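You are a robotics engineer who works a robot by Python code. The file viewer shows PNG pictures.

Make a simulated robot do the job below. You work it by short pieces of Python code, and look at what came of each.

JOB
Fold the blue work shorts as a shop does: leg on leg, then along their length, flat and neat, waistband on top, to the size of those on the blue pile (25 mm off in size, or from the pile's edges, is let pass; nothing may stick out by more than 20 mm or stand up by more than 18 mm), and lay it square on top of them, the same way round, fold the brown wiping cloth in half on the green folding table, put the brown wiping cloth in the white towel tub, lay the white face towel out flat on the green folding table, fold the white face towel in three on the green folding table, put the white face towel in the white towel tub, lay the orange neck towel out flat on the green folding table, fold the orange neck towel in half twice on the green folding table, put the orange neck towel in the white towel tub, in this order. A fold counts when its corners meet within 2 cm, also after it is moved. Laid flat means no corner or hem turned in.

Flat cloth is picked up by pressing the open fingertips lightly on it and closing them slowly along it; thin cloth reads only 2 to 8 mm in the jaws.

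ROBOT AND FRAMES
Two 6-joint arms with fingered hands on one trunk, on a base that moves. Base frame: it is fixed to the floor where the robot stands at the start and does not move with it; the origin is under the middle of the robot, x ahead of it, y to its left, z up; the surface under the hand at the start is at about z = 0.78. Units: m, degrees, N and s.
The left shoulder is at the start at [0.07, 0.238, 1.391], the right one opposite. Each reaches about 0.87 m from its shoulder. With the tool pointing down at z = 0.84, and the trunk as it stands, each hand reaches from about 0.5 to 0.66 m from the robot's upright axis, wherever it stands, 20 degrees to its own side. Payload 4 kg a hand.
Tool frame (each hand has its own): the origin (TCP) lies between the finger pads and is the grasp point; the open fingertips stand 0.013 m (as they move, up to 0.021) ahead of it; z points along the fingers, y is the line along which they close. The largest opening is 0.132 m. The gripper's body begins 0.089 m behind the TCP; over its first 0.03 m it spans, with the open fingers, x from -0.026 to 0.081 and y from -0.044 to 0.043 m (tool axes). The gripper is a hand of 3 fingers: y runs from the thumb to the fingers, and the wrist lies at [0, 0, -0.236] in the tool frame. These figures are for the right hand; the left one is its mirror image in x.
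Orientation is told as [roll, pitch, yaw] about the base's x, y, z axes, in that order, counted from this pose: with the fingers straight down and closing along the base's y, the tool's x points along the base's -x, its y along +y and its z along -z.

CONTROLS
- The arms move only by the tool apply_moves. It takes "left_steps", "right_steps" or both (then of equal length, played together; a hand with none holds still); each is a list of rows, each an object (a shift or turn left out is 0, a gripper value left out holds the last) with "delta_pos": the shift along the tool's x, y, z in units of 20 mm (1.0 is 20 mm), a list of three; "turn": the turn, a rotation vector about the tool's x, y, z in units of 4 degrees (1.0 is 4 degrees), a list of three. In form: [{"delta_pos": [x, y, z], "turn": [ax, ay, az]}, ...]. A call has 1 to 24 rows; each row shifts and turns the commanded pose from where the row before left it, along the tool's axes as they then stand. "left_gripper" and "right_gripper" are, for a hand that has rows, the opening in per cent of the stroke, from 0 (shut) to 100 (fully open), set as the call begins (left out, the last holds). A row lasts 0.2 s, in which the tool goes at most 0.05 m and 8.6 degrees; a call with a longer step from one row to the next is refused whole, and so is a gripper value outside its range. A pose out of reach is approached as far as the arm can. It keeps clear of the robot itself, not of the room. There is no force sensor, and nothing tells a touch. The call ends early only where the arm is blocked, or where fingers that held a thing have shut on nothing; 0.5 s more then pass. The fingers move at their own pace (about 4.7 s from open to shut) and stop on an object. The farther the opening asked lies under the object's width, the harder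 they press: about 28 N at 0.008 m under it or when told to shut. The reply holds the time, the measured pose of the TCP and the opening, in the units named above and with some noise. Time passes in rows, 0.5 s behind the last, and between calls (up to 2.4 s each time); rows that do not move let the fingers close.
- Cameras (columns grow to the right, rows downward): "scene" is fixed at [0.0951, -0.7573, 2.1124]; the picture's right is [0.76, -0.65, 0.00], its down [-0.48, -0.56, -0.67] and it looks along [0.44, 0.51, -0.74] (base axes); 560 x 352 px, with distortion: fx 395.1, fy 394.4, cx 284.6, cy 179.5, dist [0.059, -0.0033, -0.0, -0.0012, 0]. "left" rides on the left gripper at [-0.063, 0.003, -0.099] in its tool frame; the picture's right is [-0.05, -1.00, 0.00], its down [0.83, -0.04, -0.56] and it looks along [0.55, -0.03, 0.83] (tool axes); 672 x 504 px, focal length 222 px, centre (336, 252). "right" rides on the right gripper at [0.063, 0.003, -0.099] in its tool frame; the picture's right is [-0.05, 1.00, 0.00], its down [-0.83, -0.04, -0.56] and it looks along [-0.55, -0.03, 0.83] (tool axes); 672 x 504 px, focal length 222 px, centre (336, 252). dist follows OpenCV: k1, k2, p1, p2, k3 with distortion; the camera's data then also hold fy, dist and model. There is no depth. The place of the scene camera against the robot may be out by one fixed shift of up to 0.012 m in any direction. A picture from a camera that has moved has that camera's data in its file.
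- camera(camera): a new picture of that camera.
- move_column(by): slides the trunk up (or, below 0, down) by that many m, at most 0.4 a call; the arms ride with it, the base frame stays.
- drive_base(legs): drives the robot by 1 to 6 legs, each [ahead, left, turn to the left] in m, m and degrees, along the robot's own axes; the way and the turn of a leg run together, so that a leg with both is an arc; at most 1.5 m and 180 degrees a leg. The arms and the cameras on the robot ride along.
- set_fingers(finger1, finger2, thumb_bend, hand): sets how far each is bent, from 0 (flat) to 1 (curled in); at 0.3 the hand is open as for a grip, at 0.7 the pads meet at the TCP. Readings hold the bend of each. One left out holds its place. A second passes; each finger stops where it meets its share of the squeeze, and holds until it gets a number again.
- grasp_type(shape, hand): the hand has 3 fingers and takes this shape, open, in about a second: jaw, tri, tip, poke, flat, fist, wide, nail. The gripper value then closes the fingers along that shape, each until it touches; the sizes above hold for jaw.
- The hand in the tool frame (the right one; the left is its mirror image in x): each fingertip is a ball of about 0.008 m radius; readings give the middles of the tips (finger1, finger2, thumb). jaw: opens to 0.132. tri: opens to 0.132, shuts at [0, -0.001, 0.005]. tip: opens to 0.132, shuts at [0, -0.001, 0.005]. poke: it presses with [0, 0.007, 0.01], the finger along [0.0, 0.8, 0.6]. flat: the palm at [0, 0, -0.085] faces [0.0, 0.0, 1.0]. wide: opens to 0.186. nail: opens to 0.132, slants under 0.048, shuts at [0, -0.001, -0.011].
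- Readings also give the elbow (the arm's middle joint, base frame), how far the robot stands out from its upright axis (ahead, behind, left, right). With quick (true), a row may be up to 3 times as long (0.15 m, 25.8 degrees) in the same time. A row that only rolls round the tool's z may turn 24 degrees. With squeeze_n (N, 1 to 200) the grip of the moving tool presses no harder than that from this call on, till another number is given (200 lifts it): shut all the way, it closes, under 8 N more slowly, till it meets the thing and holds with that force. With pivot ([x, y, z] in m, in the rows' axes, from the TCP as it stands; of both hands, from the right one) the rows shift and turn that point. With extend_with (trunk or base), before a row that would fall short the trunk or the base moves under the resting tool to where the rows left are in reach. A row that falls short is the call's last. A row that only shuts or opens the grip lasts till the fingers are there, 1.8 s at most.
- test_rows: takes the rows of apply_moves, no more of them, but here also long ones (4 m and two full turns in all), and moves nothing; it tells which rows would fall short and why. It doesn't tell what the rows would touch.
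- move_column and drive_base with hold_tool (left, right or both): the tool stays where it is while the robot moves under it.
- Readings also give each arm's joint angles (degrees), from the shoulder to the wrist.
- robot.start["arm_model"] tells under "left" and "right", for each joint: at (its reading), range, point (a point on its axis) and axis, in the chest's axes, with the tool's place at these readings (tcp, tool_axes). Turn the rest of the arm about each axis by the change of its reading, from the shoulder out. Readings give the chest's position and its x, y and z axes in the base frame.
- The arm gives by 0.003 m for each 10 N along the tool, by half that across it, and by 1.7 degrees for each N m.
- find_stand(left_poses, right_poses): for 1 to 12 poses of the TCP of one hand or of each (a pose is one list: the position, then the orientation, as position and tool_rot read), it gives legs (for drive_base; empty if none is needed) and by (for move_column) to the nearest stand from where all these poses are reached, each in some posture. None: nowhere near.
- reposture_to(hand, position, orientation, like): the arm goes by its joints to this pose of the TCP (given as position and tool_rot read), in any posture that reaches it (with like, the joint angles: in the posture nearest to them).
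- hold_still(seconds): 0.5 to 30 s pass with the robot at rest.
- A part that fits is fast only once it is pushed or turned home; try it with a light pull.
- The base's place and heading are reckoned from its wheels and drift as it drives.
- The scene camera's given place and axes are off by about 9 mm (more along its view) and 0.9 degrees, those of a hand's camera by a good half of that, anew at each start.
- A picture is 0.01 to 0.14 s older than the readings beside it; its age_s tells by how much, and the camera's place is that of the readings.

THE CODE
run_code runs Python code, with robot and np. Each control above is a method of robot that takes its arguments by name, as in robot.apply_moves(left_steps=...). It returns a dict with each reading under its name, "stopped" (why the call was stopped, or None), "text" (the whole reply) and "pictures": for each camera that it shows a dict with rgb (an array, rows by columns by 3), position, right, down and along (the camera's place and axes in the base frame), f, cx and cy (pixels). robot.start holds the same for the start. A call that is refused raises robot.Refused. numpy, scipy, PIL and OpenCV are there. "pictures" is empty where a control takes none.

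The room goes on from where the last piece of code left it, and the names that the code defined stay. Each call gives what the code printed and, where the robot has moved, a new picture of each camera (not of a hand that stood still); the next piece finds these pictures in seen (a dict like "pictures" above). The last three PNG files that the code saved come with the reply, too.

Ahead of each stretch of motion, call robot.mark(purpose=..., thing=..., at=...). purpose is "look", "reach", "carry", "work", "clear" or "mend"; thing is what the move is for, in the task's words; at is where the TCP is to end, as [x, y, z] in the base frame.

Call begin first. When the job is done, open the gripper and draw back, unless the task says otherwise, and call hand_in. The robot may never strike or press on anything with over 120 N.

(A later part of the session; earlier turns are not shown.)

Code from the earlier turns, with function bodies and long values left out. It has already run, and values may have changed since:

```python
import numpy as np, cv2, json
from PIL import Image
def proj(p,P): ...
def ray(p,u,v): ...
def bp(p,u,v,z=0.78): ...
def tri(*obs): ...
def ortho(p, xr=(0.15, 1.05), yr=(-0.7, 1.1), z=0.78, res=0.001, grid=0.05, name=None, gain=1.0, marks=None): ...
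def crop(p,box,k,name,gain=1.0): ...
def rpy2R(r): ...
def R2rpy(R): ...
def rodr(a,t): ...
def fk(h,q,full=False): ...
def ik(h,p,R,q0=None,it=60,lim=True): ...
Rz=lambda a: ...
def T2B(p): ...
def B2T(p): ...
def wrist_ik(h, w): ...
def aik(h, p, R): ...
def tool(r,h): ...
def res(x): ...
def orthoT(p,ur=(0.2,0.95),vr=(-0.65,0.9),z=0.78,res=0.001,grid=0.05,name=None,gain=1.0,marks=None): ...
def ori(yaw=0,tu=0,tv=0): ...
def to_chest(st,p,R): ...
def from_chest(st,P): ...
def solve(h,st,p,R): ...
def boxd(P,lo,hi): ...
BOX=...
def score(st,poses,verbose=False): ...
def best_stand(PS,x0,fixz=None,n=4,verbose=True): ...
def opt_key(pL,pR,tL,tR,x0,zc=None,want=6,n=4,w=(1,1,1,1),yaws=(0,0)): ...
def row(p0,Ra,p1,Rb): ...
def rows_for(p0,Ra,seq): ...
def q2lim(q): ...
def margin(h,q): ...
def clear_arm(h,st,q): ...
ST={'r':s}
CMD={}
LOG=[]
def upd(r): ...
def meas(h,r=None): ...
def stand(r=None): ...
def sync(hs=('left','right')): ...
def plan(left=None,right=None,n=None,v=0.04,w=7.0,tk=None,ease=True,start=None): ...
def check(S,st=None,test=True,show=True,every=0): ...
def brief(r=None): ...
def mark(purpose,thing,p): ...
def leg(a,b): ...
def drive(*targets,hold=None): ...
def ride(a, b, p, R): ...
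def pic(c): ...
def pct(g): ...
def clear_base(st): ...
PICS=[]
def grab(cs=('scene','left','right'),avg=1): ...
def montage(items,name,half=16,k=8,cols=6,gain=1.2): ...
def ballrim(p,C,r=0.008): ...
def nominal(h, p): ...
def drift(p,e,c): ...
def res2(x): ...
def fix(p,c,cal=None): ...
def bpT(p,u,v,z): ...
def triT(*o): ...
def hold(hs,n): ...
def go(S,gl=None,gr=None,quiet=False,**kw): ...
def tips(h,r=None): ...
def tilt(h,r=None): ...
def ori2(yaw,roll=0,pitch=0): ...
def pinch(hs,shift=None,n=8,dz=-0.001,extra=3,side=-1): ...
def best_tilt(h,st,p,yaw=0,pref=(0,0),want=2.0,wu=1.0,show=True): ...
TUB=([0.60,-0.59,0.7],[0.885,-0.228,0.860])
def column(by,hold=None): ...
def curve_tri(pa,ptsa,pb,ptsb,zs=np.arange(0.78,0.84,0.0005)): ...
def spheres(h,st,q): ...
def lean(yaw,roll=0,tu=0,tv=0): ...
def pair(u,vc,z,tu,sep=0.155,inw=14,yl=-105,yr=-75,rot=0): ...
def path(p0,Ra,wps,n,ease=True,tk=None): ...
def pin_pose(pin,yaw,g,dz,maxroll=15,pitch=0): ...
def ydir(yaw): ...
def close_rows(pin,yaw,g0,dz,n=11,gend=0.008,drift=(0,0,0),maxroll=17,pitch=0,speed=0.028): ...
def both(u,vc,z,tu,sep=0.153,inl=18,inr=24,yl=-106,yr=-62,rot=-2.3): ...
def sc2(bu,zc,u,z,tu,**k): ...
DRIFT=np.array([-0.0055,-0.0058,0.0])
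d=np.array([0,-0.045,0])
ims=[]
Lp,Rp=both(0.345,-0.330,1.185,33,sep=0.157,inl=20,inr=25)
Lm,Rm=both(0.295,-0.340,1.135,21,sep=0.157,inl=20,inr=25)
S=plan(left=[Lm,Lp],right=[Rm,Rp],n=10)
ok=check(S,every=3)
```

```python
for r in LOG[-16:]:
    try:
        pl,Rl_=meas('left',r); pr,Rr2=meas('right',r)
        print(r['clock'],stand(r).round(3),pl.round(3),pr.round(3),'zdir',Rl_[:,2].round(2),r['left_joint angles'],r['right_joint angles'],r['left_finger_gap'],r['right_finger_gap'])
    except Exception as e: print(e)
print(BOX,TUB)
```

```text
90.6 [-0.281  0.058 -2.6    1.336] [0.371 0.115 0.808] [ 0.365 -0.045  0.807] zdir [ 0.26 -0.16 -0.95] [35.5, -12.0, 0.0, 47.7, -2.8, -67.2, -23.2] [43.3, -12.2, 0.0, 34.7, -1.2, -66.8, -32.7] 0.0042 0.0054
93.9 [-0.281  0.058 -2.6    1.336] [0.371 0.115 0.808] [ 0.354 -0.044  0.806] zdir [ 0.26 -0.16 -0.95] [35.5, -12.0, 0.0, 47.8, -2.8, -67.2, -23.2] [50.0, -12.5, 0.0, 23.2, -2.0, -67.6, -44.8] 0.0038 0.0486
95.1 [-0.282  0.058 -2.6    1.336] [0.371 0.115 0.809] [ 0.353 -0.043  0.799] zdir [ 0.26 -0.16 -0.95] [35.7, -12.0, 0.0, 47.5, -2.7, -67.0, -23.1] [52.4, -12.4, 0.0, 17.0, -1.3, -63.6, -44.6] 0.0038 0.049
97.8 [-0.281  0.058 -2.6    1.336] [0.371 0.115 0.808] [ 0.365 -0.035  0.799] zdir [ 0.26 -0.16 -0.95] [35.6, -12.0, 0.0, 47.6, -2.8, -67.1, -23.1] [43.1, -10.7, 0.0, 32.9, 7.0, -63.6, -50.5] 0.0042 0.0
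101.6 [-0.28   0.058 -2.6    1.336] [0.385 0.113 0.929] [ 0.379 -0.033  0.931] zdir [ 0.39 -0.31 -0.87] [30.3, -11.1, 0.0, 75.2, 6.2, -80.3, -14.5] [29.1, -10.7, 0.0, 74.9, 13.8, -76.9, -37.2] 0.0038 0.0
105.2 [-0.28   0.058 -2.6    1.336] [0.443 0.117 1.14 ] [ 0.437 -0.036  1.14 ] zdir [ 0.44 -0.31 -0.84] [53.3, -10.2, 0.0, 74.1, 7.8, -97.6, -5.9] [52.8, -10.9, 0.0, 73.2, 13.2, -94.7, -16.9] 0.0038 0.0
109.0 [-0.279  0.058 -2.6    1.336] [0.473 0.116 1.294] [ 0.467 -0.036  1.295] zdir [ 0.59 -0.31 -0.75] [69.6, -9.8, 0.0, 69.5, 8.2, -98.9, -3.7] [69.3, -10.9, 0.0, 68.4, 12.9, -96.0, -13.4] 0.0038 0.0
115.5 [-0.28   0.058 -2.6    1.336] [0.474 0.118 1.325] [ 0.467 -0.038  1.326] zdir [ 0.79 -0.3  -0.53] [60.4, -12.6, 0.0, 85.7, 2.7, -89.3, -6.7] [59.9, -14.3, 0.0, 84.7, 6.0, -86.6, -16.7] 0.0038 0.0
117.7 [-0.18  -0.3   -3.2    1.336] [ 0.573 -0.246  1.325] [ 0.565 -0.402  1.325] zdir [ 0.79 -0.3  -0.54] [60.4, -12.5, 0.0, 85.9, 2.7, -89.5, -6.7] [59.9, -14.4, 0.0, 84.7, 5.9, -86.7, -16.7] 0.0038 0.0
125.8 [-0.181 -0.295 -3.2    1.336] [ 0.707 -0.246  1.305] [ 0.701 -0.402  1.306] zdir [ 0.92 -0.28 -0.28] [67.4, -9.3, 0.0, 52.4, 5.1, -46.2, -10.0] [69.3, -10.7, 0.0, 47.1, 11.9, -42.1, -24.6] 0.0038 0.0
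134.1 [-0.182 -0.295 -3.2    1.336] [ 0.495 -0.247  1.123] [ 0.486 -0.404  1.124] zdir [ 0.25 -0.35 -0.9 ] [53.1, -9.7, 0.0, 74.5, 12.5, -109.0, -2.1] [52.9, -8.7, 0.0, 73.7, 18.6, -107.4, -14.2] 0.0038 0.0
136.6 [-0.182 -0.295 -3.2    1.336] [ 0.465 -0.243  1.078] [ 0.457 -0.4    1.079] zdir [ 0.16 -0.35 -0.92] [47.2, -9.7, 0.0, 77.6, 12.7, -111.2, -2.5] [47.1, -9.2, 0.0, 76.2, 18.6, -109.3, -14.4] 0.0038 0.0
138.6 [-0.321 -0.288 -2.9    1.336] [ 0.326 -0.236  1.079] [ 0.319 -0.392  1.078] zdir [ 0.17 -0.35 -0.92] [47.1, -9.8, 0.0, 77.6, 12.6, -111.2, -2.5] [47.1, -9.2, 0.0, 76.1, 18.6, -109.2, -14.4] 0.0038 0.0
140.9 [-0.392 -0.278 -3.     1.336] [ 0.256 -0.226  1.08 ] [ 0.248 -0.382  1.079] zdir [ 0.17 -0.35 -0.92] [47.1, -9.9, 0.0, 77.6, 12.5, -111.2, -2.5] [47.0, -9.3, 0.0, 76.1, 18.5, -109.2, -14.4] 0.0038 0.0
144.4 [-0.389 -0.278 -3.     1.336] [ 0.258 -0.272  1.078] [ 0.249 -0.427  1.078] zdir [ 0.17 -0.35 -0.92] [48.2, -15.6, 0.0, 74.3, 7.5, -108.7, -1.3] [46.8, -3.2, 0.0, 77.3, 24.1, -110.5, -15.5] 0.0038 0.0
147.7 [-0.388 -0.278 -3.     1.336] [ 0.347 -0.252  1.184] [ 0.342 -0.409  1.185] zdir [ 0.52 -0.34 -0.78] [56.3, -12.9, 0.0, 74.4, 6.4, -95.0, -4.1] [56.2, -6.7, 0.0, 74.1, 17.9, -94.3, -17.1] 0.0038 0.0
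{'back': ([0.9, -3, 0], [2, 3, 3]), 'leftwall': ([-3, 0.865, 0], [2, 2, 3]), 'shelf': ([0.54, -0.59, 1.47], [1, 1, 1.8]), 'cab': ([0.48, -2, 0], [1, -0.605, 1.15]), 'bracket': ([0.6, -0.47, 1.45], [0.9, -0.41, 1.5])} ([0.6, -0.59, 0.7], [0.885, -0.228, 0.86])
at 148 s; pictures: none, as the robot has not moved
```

```python
sync()
K1=both(0.43,-0.327,1.255,52,sep=0.157,inl=20,inr=25)
K2=both(0.495,-0.325,1.305,70,sep=0.157,inl=20,inr=25)
S=plan(left=[K1[0],K2[0]],right=[K1[1],K2[1]],n=11)
ok=check(S,every=5)
stF=np.array([-0.065,0.17,-3.0,1.336])
a=stand()
def rideto(a,b,P):
    M=Rz(b[2]-a[2]); return M@(np.asarray(P[0])-[a[0],a[1],a[3]])+[b[0],b[1],b[3]],M@P[1]
PF={'left':rideto(a,stF,K2[0]),'right':rideto(a,stF,K2[1])}
print(PF['left'][0],PF['right'][0],score(stF,PF,True))
vc=0.123
A=[both(0.80,vc,1.225,66,sep=0.157,inl=20,inr=25),both(0.735,vc,1.10,46,sep=0.157,inl=20,inr=25)]
S2=plan(left=[k[0] for k in A],right=[k[1] for k in A],n=12,start=PF)
check(S2,stF,every=4)
```

```text
0 left [ 0.354 -0.252  1.19 ] [ 57. -13.  72.   7. -92.  -4.]
0 right [ 0.349 -0.408  1.191] [ 57.  -7.  72.  18. -92. -17.]
5 left [ 0.434 -0.249  1.256] [ 64. -11.  61.   6. -71.  -7.]
5 right [ 0.428 -0.405  1.256] [ 64.  -8.  61.  15. -70. -21.]
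10 left [ 0.498 -0.247  1.305] [ 70. -10.  47.   6. -45.  -9.]
10 right [ 0.492 -0.403  1.305] [ 70.  -8.  46.  16. -44. -27.]
rows 11 tight: {'left j2': (7.158, 0)}
every row is in reach
  left [ 70. -10.  47.   6. -45.  -9.] {'shelf': 0.035}
  right [ 70.  -8.  46.  16. -44. -27.] {'shelf': 0.041}
  arm-arm 0.057
  base {'col': 0.323, 'wall': 0.41, 'rightleg': 1}
[0.82147942 0.20166531 1.3054    ] [0.81517873 0.04479179 1.3054    ] 10.354988093452627
0 left [0.82  0.202 1.295] [ 68. -10.  48.   6. -45.  -9.]
0 right [0.813 0.045 1.295] [ 69.  -8.  46.  17. -44. -27.]
4 left [0.799 0.201 1.212] [ 59. -11.  55.   6. -48. -11.]
4 right [0.792 0.045 1.212] [ 59.  -8.  53.  17. -47. -28.]
8 left [0.759 0.201 1.129] [ 53. -11.  59.   7. -59. -11.]
8 right [0.753 0.045 1.129] [ 53.  -7.  57.  17. -58. -27.]
11 left [0.738 0.201 1.1  ] [ 51. -11.  61.   7. -64. -10.]
11 right [0.732 0.045 1.1  ] [ 51.  -7.  60.  17. -63. -26.]
rows 12 tight: {'left j2': (7.656, 11), 'left shelf': (0.043, 0), 'right shelf': (0.05, 0), 'right j2': (11.191, 11)}
at 148 s; pictures: scene
```

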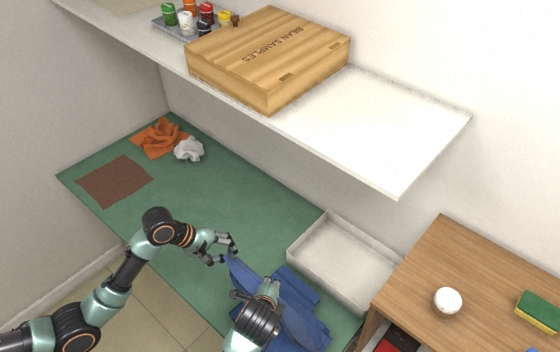

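```python
K2=both(0.495,-0.325,1.292,70,sep=0.157,inl=20,inr=25)
S=plan(left=[K1[0],K2[0]],right=[K1[1],K2[1]],n=10)
if check(S):
    mark('mend','blue work shorts',[0.81,0.123,1.292])
    r=go(S)
    if not r.get('bad'):
        drive([-0.33,0.06,-3.0],[-0.075,0.17,-3.0])
        G=grab(avg=2)
        crop(G['scene'],(120,100,400,330),3.6,'a.png',1.3)
```

```text
rows 10 tight: {'left j2': (7.182, 0)}
every row is in reach
left at [ 0.4981 -0.2465  1.293 ] off cmd mm [-0.1  0.   1. ] gap 0.0038 bend [0.72, 0.72, 0.69] q [67.4, -10.6, 0.0, 50.6, 5.3, -45.7, -9.2]
right at [ 0.4923 -0.4028  1.2923] off cmd mm [0.5 0.6 0.3] gap 0.0 bend [0.72, 0.72, 0.67] q [68.3, -8.4, 0.0, 47.9, 16.6, -44.1, -27.4]
stand [-0.388 -0.278 -3.     1.336] clock 150.3 stopped None
legs [[0.04, 0.341, 0.0], [0.249, 0.123, 0.0]] took 4.5
left at [0.8006 0.1813 1.2924] off cmd mm [0. 0. 0.] gap 0.0038 bend [0.72, 0.72, 0.69] q [67.4, -10.5, 0.0, 50.6, 5.3, -45.8, -9.2]
right at [0.7945 0.0244 1.2916] off cmd mm [0. 0. 0.] gap 0.0 bend [0.72, 0.72, 0.67] q [68.2, -8.3, 0.0, 48.0, 16.6, -44.2, -27.3]
stand [-0.085  0.151 -3.4    1.336] clock 154.8 stopped None
at 155 s; pictures: scene, right, left, a.png
```

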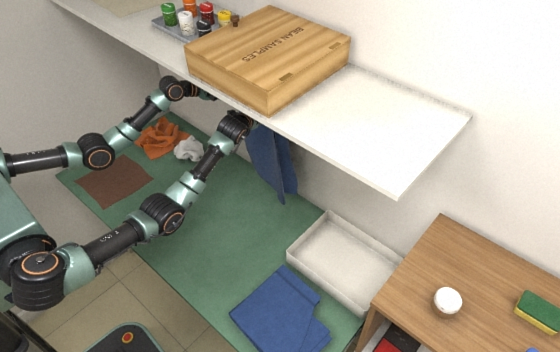

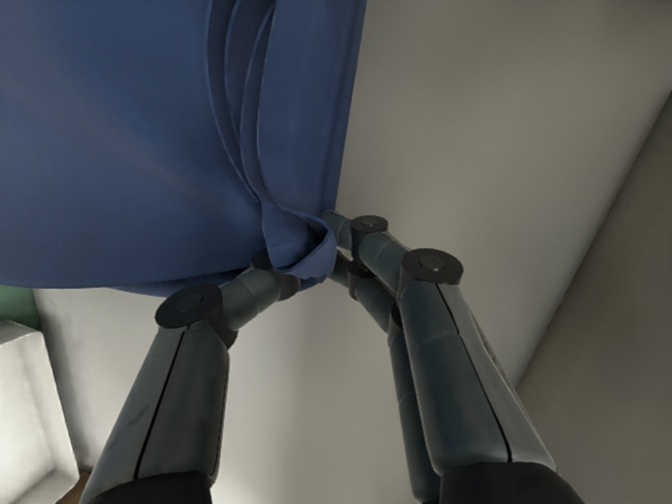

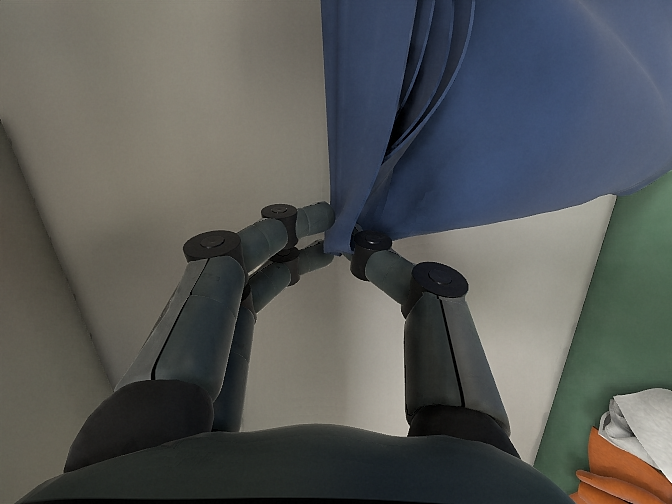

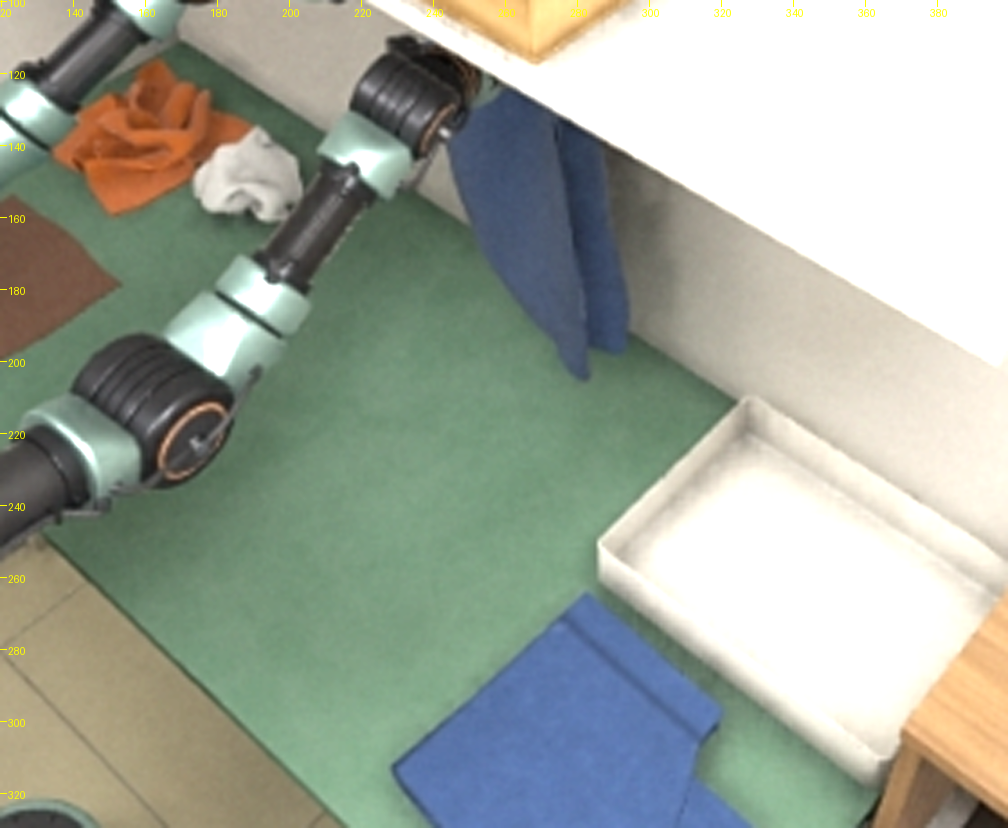

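```python
for z in(0.82,0.85,0.88): print(z,bpT(G['scene'],281,205,z).round(3),bpT(G['scene'],293,197,z).round(3))
vc=0.108
A=[both(0.795,vc,1.225,67,sep=0.157,inl=20,inr=25),both(0.765,vc,1.16,58,sep=0.157,inl=20,inr=25),both(0.725,vc,1.10,47,sep=0.157,inl=20,inr=25)]
S=plan(left=[k[0] for k in A],right=[k[1] for k in A],n=12)
if check(S):
    mark('mend','blue work shorts',[0.505,vc,1.10])
    r=go(S)
    if not r.get('bad'):
        G=grab(avg=2); crop(G['scene'],(140,100,340,270),5,'a.png',1.3)
        b=stand(); b[0]-=0.22
        drive(b)
        G=grab(avg=3)
        crop(G['scene'],(140,120,340,290),5,'b.png',1.3)
        orthoT(G['left'],(0.35,0.9),(-0.2,0.35),0.785,0.0007,0.05,'c.png',1.1)
```

```text
0.82 [ 0.783 -0.039  0.82 ] [ 0.85  -0.047  0.82 ]
0.85 [ 0.765 -0.055  0.85 ] [ 0.831 -0.064  0.85 ]
0.88 [ 0.747 -0.071  0.88 ] [ 0.812 -0.08   0.88 ]
rows 12 tight: {'left j2': (9.066, 11), 'right j2': (10.832, 11)}
every row is in reach
left at [0.7274 0.1861 1.1005] off cmd mm [-0.7 -0.3  0.5] gap 0.0038 bend [0.72, 0.72, 0.69] q [51.5, -10.0, 0.0, 59.9, 8.1, -62.4, -10.6]
right at [0.7205 0.0291 1.1004] off cmd mm [-1.4 -0.5  0.4] gap 0.0 bend [0.72, 0.72, 0.67] q [52.2, -7.8, 0.0, 57.7, 17.0, -61.2, -26.4]
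stand [-0.087  0.151 -3.4    1.336] clock 160.7 stopped None
legs [[-0.22, -0.013, 0.0]] took 2.6
left at [0.5115 0.1814 1.1006] off cmd mm [0. 0. 0.] gap 0.0038 bend [0.72, 0.72, 0.69] q [51.5, -10.0, 0.0, 59.8, 8.1, -62.4, -10.6]
right at [0.5035 0.0251 1.1002] off cmd mm [0. 0. 0.] gap 0.0 bend [0.72, 0.72, 0.67] q [52.1, -7.9, 0.0, 57.7, 17.0, -61.1, -26.4]
stand [-0.303  0.15  -3.7    1.336] clock 163.3 stopped None
at 164 s; pictures: scene, right, left, a.png, b.png, c.png
```

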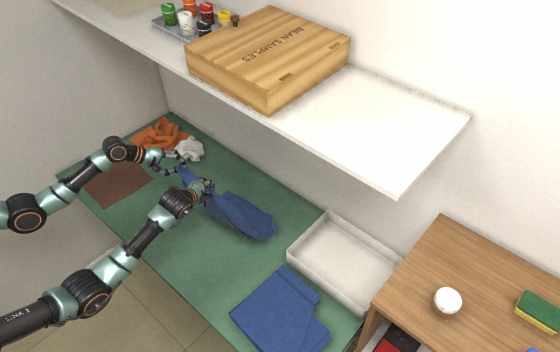

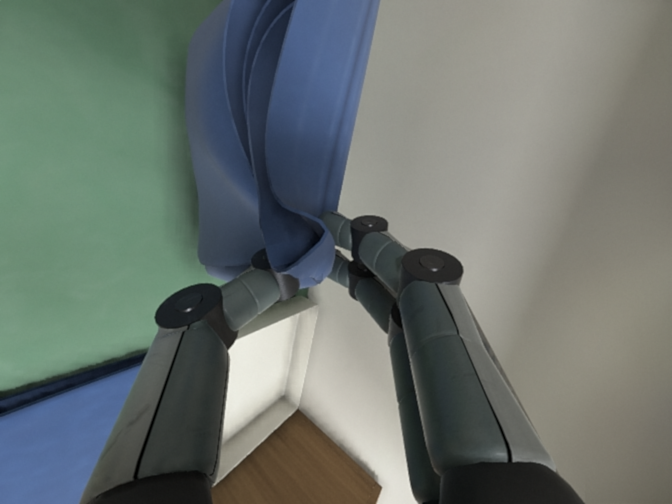

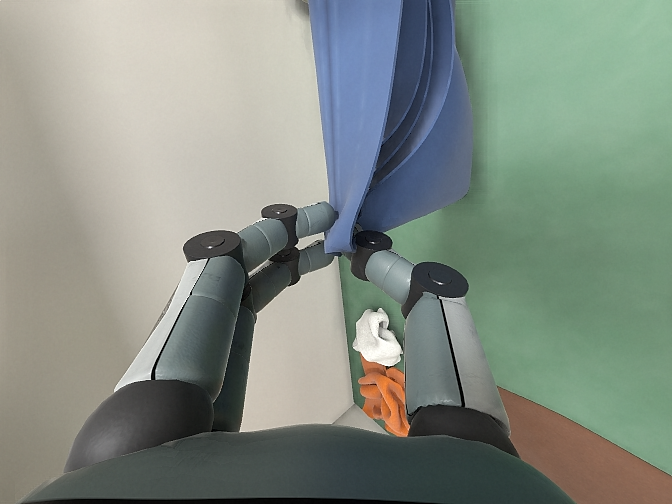

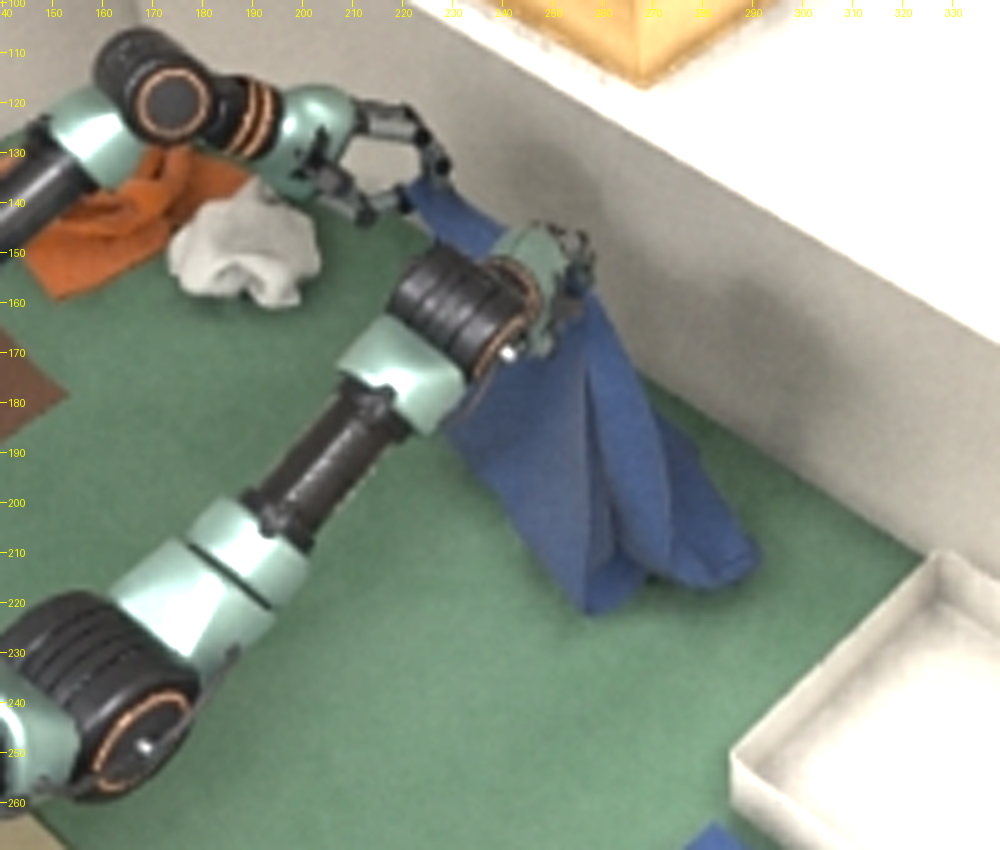

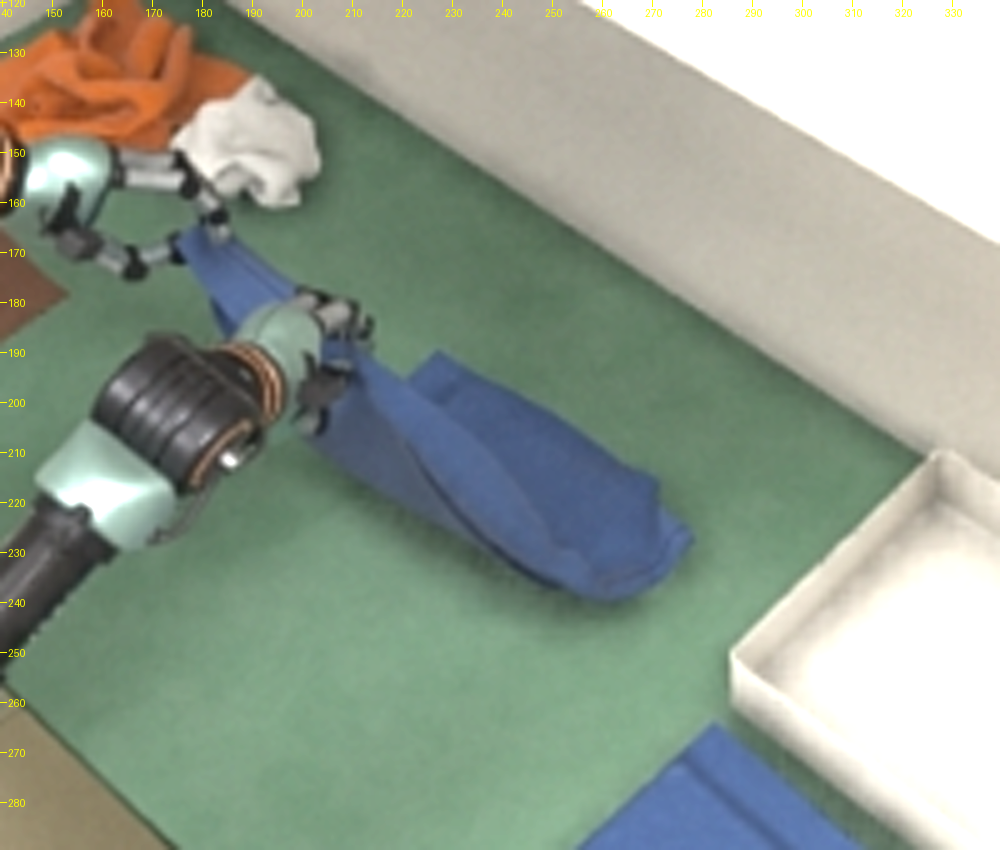

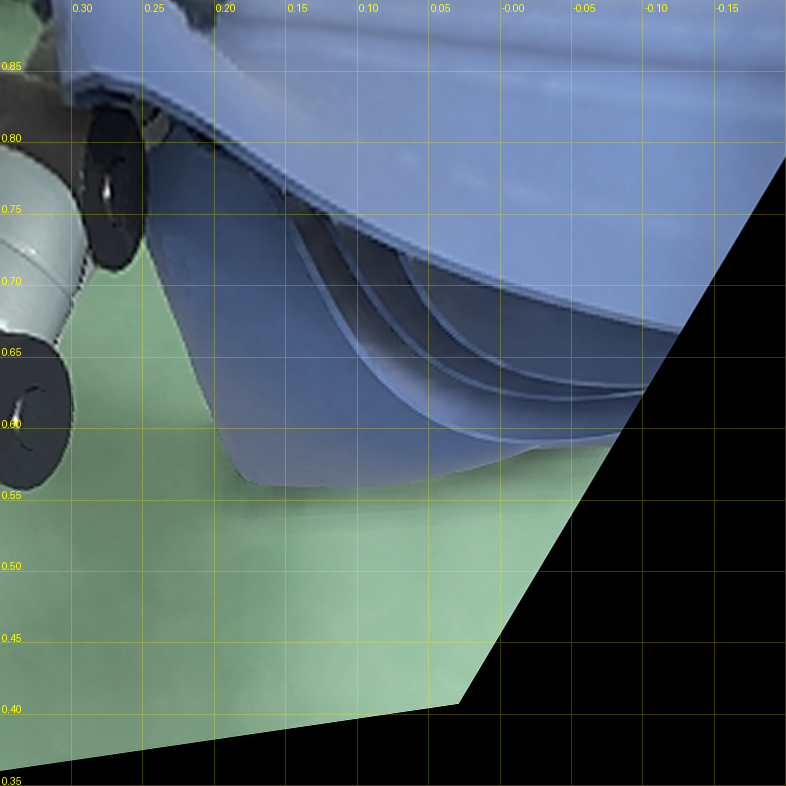

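```python
for uv in[(227,190),(233,197),(271,216),(278,227)]: print(uv,bpT(G['scene'],*uv,0.785).round(3))
st=stand()
for u in(0.26,0.275):
  for tu in(-10,-5,0,5,10):
    for zc in(1.336,1.28):
        s_=st.copy(); s_[3]=zc
        P=both(u,0.112,0.803,tu,sep=0.157,inl=20,inr=25)
        print(u,tu,zc,round(score(s_,{'left':P[0],'right':P[1]}),1),end=' | ')
    print()
```

```text
(227, 190) [0.706 0.219 0.785]
(233, 197) [0.696 0.169 0.785]
(271, 216) [ 0.731 -0.028  0.785]
(278, 227) [ 0.709 -0.089  0.785]
0.26 -10 1.336 6.9 | 0.26 -10 1.28 6.6 | 
0.26 -5 1.336 6.0 | 0.26 -5 1.28 4.6 | 
0.26 0 1.336 3.8 | 0.26 0 1.28 2.5 | 
0.26 5 1.336 1.6 | 0.26 5 1.28 0.4 | 
0.26 10 1.336 -0.4 | 0.26 10 1.28 -1.7 | 
0.275 -10 1.336 -44.4 | 0.275 -10 1.28 8.3 | 
0.275 -5 1.336 7.7 | 0.275 -5 1.28 6.2 | 
0.275 0 1.336 5.5 | 0.275 0 1.28 4.2 | 
0.275 5 1.336 3.3 | 0.275 5 1.28 2.0 | 
0.275 10 1.336 1.2 | 0.275 10 1.28 -0.1 |
at 164 s; pictures: none, as the robot has not moved
```

```python
sync()
vc=0.11
A=[both(0.42,0.105,1.02,30,sep=0.157,inl=20,inr=25),both(0.335,vc,0.92,13,sep=0.157,inl=20,inr=25),both(0.28,vc,0.84,3,sep=0.157,inl=20,inr=25),both(0.262,vc,0.803,0,sep=0.157,inl=20,inr=25)]
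S=plan(left=[k[0] for k in A],right=[k[1] for k in A],n=18)
if check(S,every=6):
    mark('mend','blue work shorts',[0.262,vc,0.803])
    r=go(S)
    G=grab(avg=3)
    crop(G['scene'],(120,150,320,320),5,'a.png',1.3)
    orthoT(G['scene'],(0.15,0.85),(-0.2,0.35),0.785,0.0008,0.05,'b.png',1.4)
```

```text
0 left [0.504 0.181 1.095] [ 51. -10.  60.   8. -63. -10.]
0 right [0.497 0.025 1.094] [ 52.  -8.  57.  17. -62. -26.]
6 left [0.415 0.184 1.012] [ 41. -10.  70.   8. -81.  -9.]
6 right [0.409 0.027 1.011] [ 42.  -8.  67.  17. -79. -24.]
12 left [0.309 0.188 0.881] [ 31. -10.  67.  11. -89. -10.]
12 right [0.303 0.032 0.88 ] [ 33.  -7.  63.  19. -88. -25.]
17 left [0.265 0.188 0.803] [ 29.  -9.  56.  12. -84. -11.]
17 right [0.259 0.032 0.803] [ 31.  -6.  52.  20. -83. -28.]
rows 18 tight: {'left j2': (3.582, 13), 'right j2': (6.79, 13)}
every row is in reach
left at [0.2652 0.1884 0.8034] off cmd mm [ 0.  -0.   0.4] gap 0.0038 bend [0.72, 0.72, 0.7] q [29.0, -9.4, 0.0, 57.6, 11.8, -84.7, -11.3]
right at [0.2598 0.0318 0.8042] off cmd mm [0.9 0.2 1.2] gap 0.0 bend [0.72, 0.72, 0.67] q [30.7, -5.9, 0.0, 54.2, 20.0, -84.4, -28.3]
stand [-0.304  0.15  -3.7    1.336] clock 168.1 stopped None
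at 168 s; pictures: scene, right, left, a.png, b.png
```

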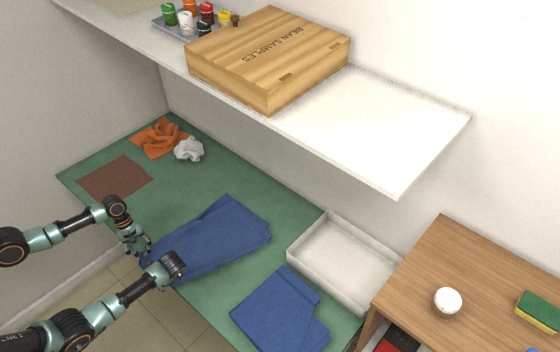

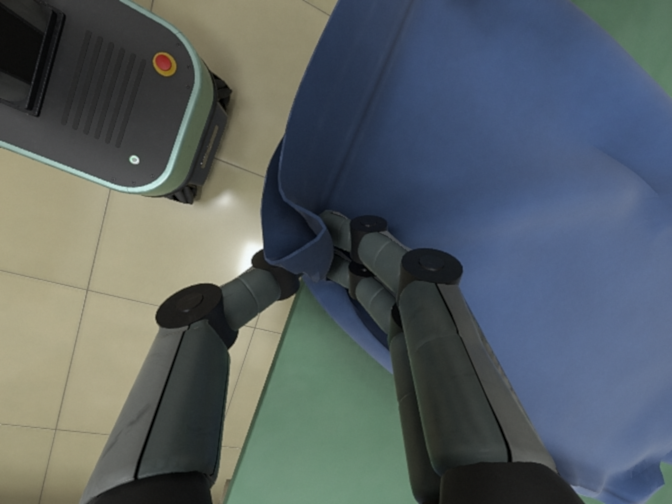

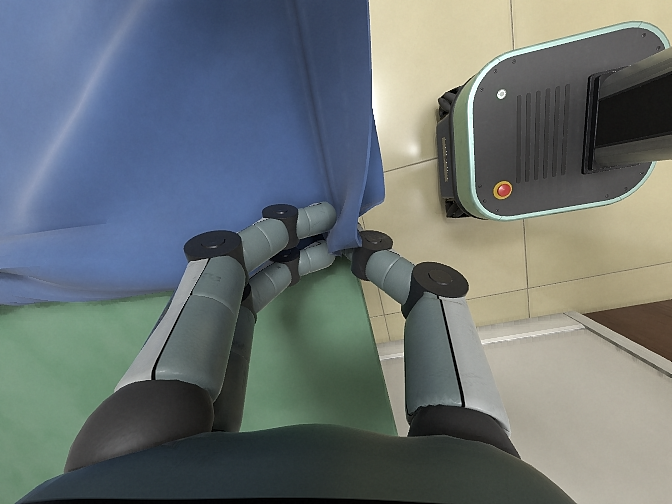

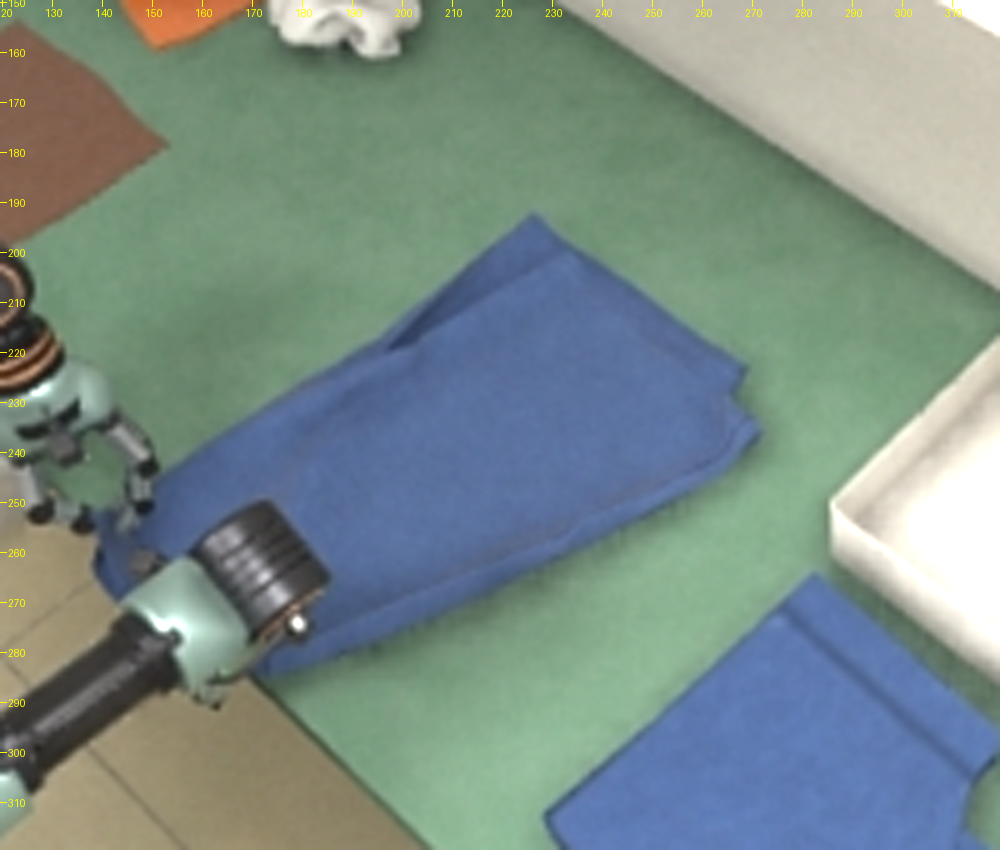

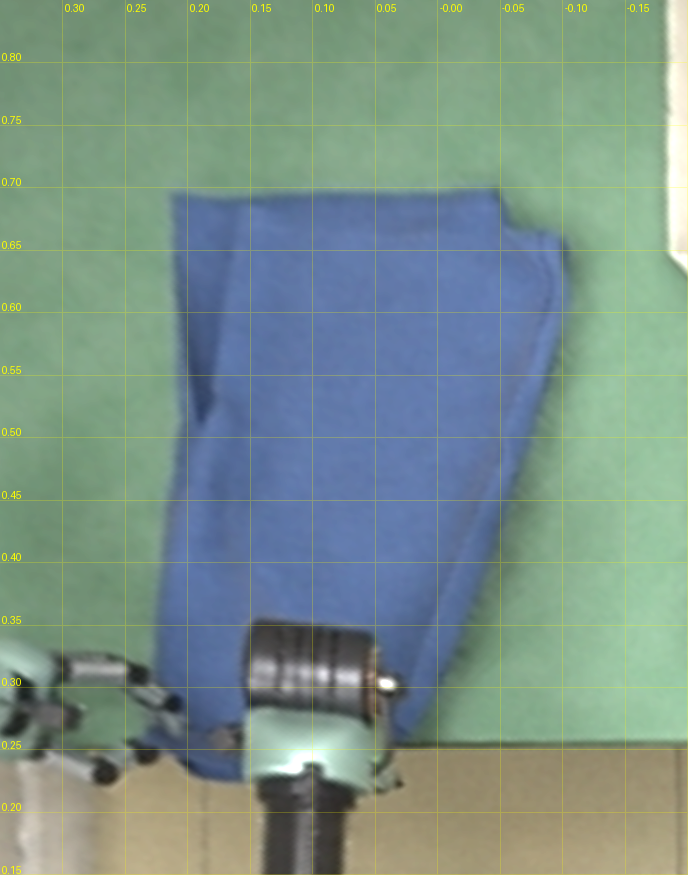

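```python
sync()
print(tips('left'),tips('right'))
(pl,Rl_),(pr,Rr2)=CMD['left'],CMD['right']
mark('clear','blue work shorts',[0.27,0.11,0.95])
S={'left':[(pl+np.array([-0.0018,0,0.0006])*(i+1),Rl_) for i in range(8)],'right':[(pr+np.array([-0.0018,0,0.0006])*(i+1),Rr2) for i in range(8)]}
last={h:S[h][-1] for h in S}
S2=plan(left=[(last['left'][0]+[-0.004,0.02,0.03],Rl_),(np.array([0.27,0.30,0.96]),ori(-100,12,-12))],right=[(last['right'][0]+[-0.004,-0.02,0.03],Rr2),(np.array([0.27,-0.08,0.96]),ori(-75,12,12))],n=11,start=last)
S={h:S[h]+S2[h] for h in S}
if check(S):
    r=go(S,gl=pct(0.06),gr=pct(0.06))
    G=grab(avg=3)
    orthoT(G['scene'],(0.15,0.85),(-0.2,0.35),0.785,0.0008,0.05,'a.png',1.4)
    orthoT(G['left'],(0.15,0.85),(-0.2,0.35),0.785,0.0008,0.05,'b.png',1.1)
    orthoT(G['right'],(0.15,0.85),(-0.2,0.35),0.785,0.0008,0.05,'c.png',1.4)
```

```text
[[0.2653 0.1753 0.806 ]
 [0.2732 0.1977 0.7983]
 [0.2554 0.1904 0.7986]] [[0.2563 0.0439 0.8047]
 [0.2654 0.0257 0.7944]
 [0.2496 0.0281 0.7986]]
rows 19 tight: {'left j2': (2.034, 7), 'right j2': (5.942, 7), 'left j5': (8.191, 18), 'right j5': (9.637, 18)}
every row is in reach
left at [0.27   0.2993 0.9584] off cmd mm [-0.  -0.7 -1.6] gap 0.0602 bend [0.52, 0.52, 0.52] q [23.1, -1.6, 0.0, 97.3, 9.8, -107.2, -2.3]
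right at [ 0.2689 -0.0807  0.959 ] off cmd mm [-1.1 -0.7 -1. ] gap 0.0605 bend [0.52, 0.52, 0.52] q [27.7, 1.7, 0.0, 90.1, 15.1, -106.0, -13.4]
stand [-0.304  0.15  -3.7    1.336] clock 172.9 stopped None
at 173 s; pictures: scene, right, left, a.png, b.png, c.png
```

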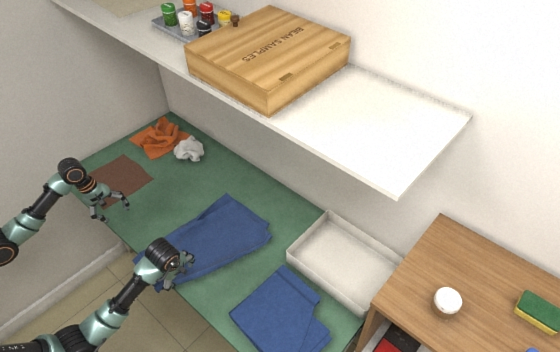

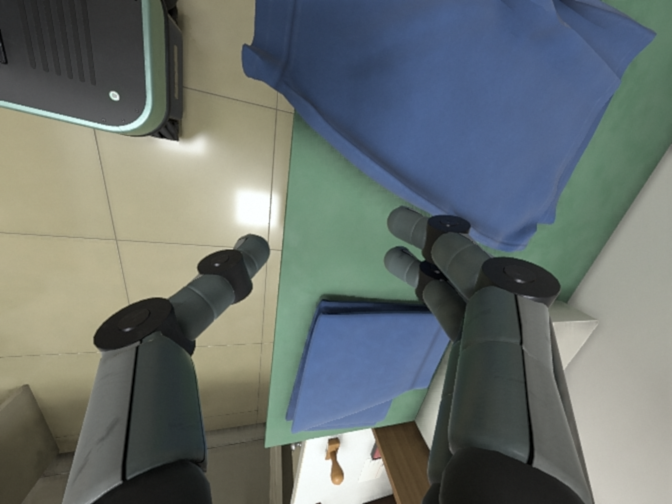

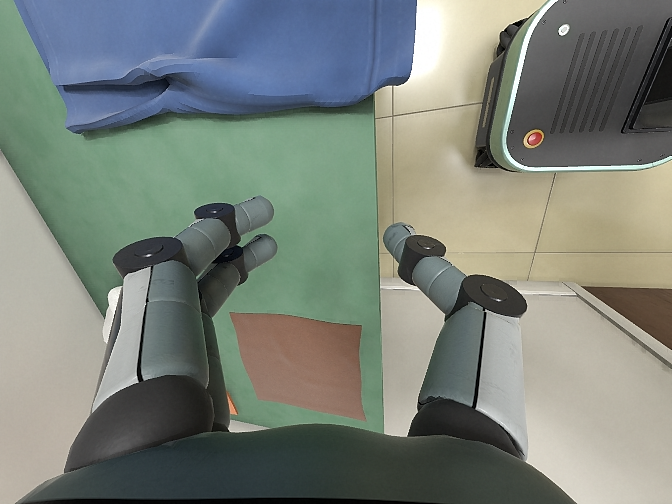

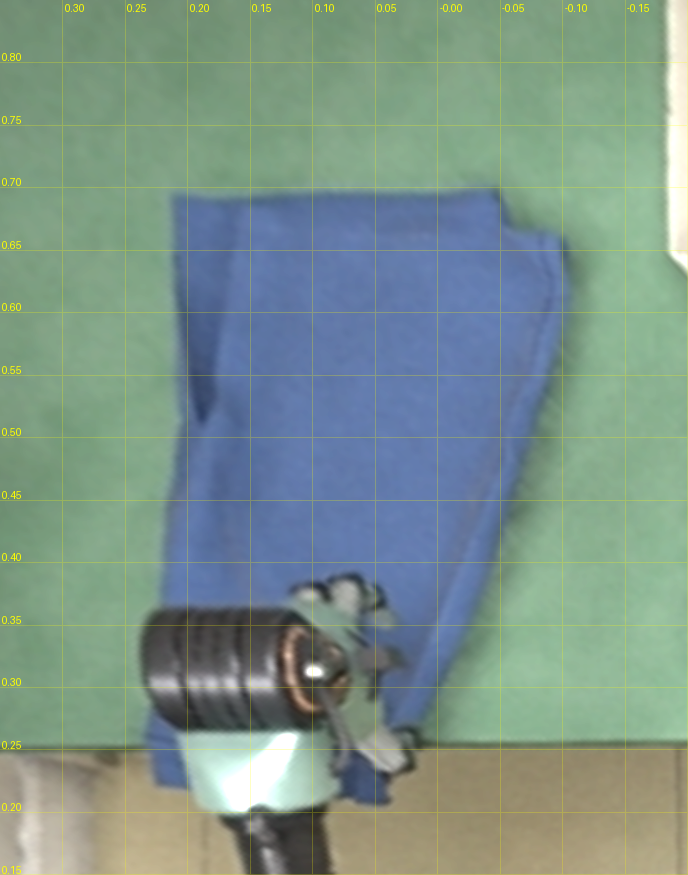

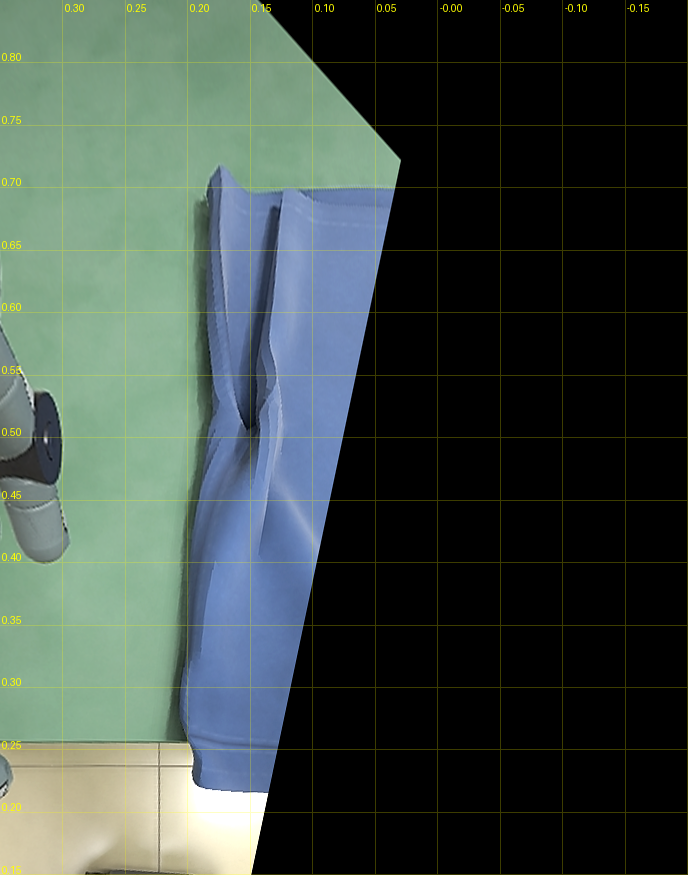

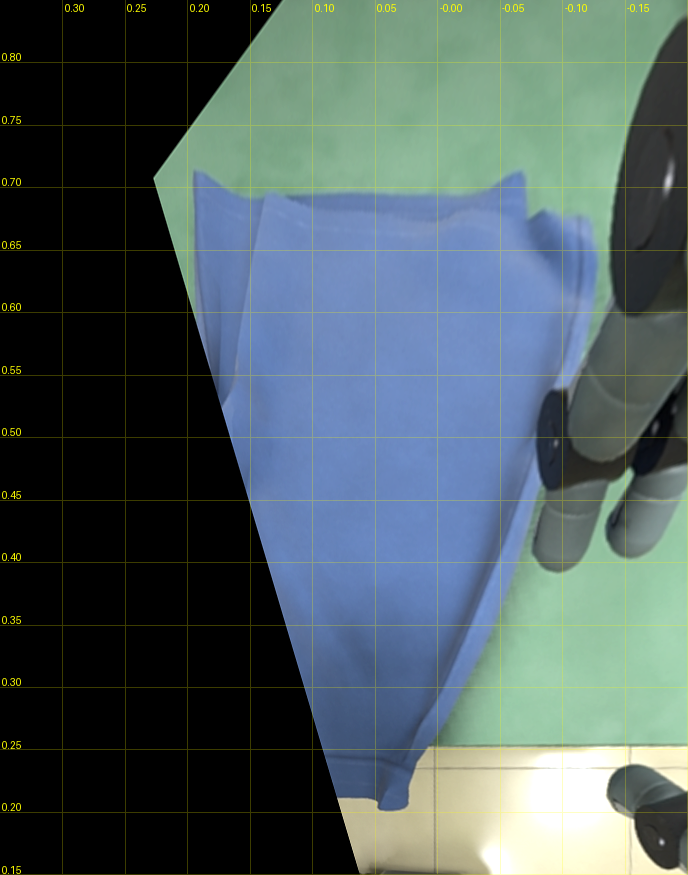

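```python
crop(G['left'],(20,0,430,160),3.4,'a.png',1.15)
crop(G['right'],(230,0,672,270),3.2,'b.png',1.6)
I1=orthoT(G['left'],(0.22,0.6),(0.45,0.85),0.783,0.0007,0.05,'c1.png',1.1)
I2=orthoT(G['right'],(0.22,0.6),(-0.6,-0.2),0.81,0.0007,0.05,'c2.png',1.4)
Image.fromarray(np.hstack([np.array(Image.open('c1.png')),np.array(Image.open('c2.png'))])).save('c.png')
```

```text
at 173 s; pictures: c1.png, c2.png, c.png
```

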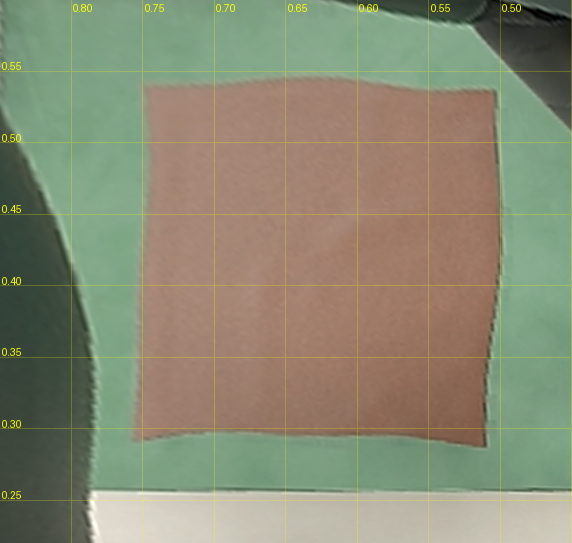

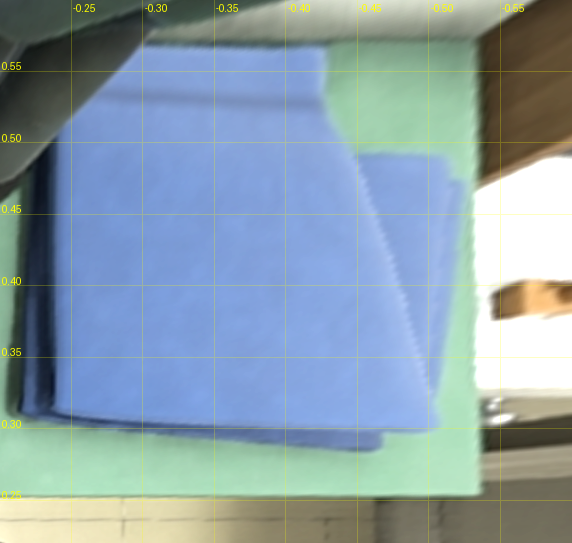

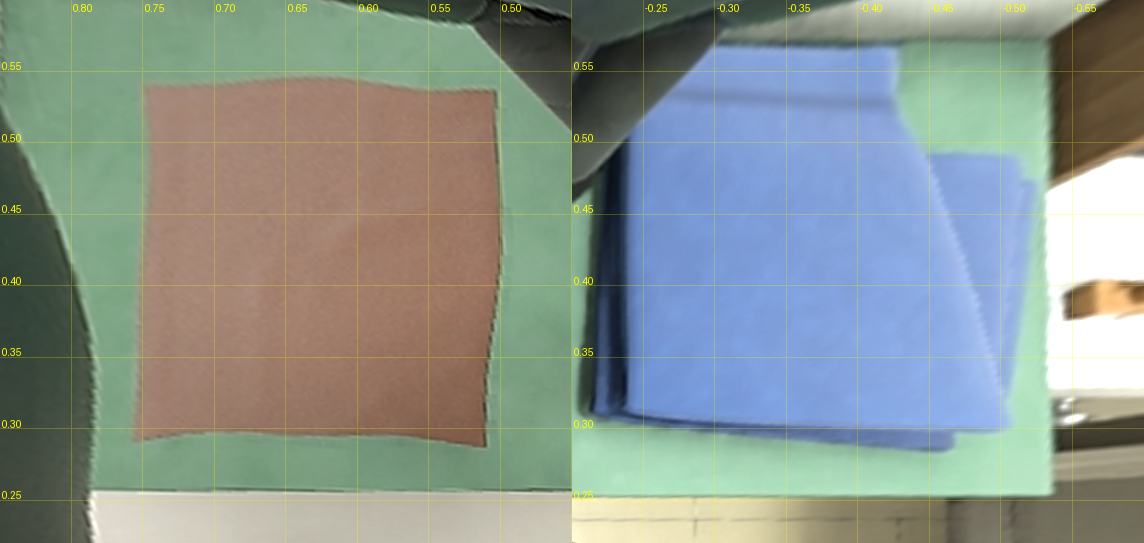

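```python
from scipy.optimize import least_squares
def setdrift(pairs,prior=0.02):
    global DRIFT
    cpt=np.r_[ST['r']['robot x, y, heading'][:2],0]
    def f(x):
        M=Rz(-np.degrees(x[2])); o=[]
        for told,true in pairs:
            o+=list((M@(T2B([*true,0])-cpt-[x[0],x[1],0])+cpt-T2B([*told,0]))[:2])
        return np.r_[o,prior*x[2]]
    r=least_squares(f,np.zeros(3)); DRIFT=r.x; print('DRIFT',r.x.round(4),'res mm',(r.fun*1000).round(1))
def told(true):
    cpt=np.r_[ST['r']['robot x, y, heading'][:2],0]; M=Rz(-np.degrees(DRIFT[2])); t=np.r_[true,0][:3]
    return B2T(M@(T2B(t)-cpt-[DRIFT[0],DRIFT[1],0])+cpt)
setdrift([((0.537,0.503),(0.527,0.520)),((0.288,0.510),(0.277,0.525)),((0.540,0.750),(0.5285,0.769)),((0.292,0.756),(0.2795,0.770)),((0.567,-0.428),(0.568,-0.421)),((0.31,-0.238),(0.312,-0.229))])
G=grab(avg=5)
crop(G['left'],(20,0,430,160),3.4,'a.png',1.15)
crop(G['right'],(230,0,672,270),3.2,'b.png',1.6)
crop(G['scene'],(140,180,290,300),7,'c.png',1.6)
```

```text
DRIFT [-0.0056  0.0041  0.012 ] res mm [-0.9  2.  -2.   2.9  0.3  4.2 -0.4  2.1  0.2 -8.3  2.8 -2.9  0.2]
at 173 s; pictures: a.png, b.png, c.png
```

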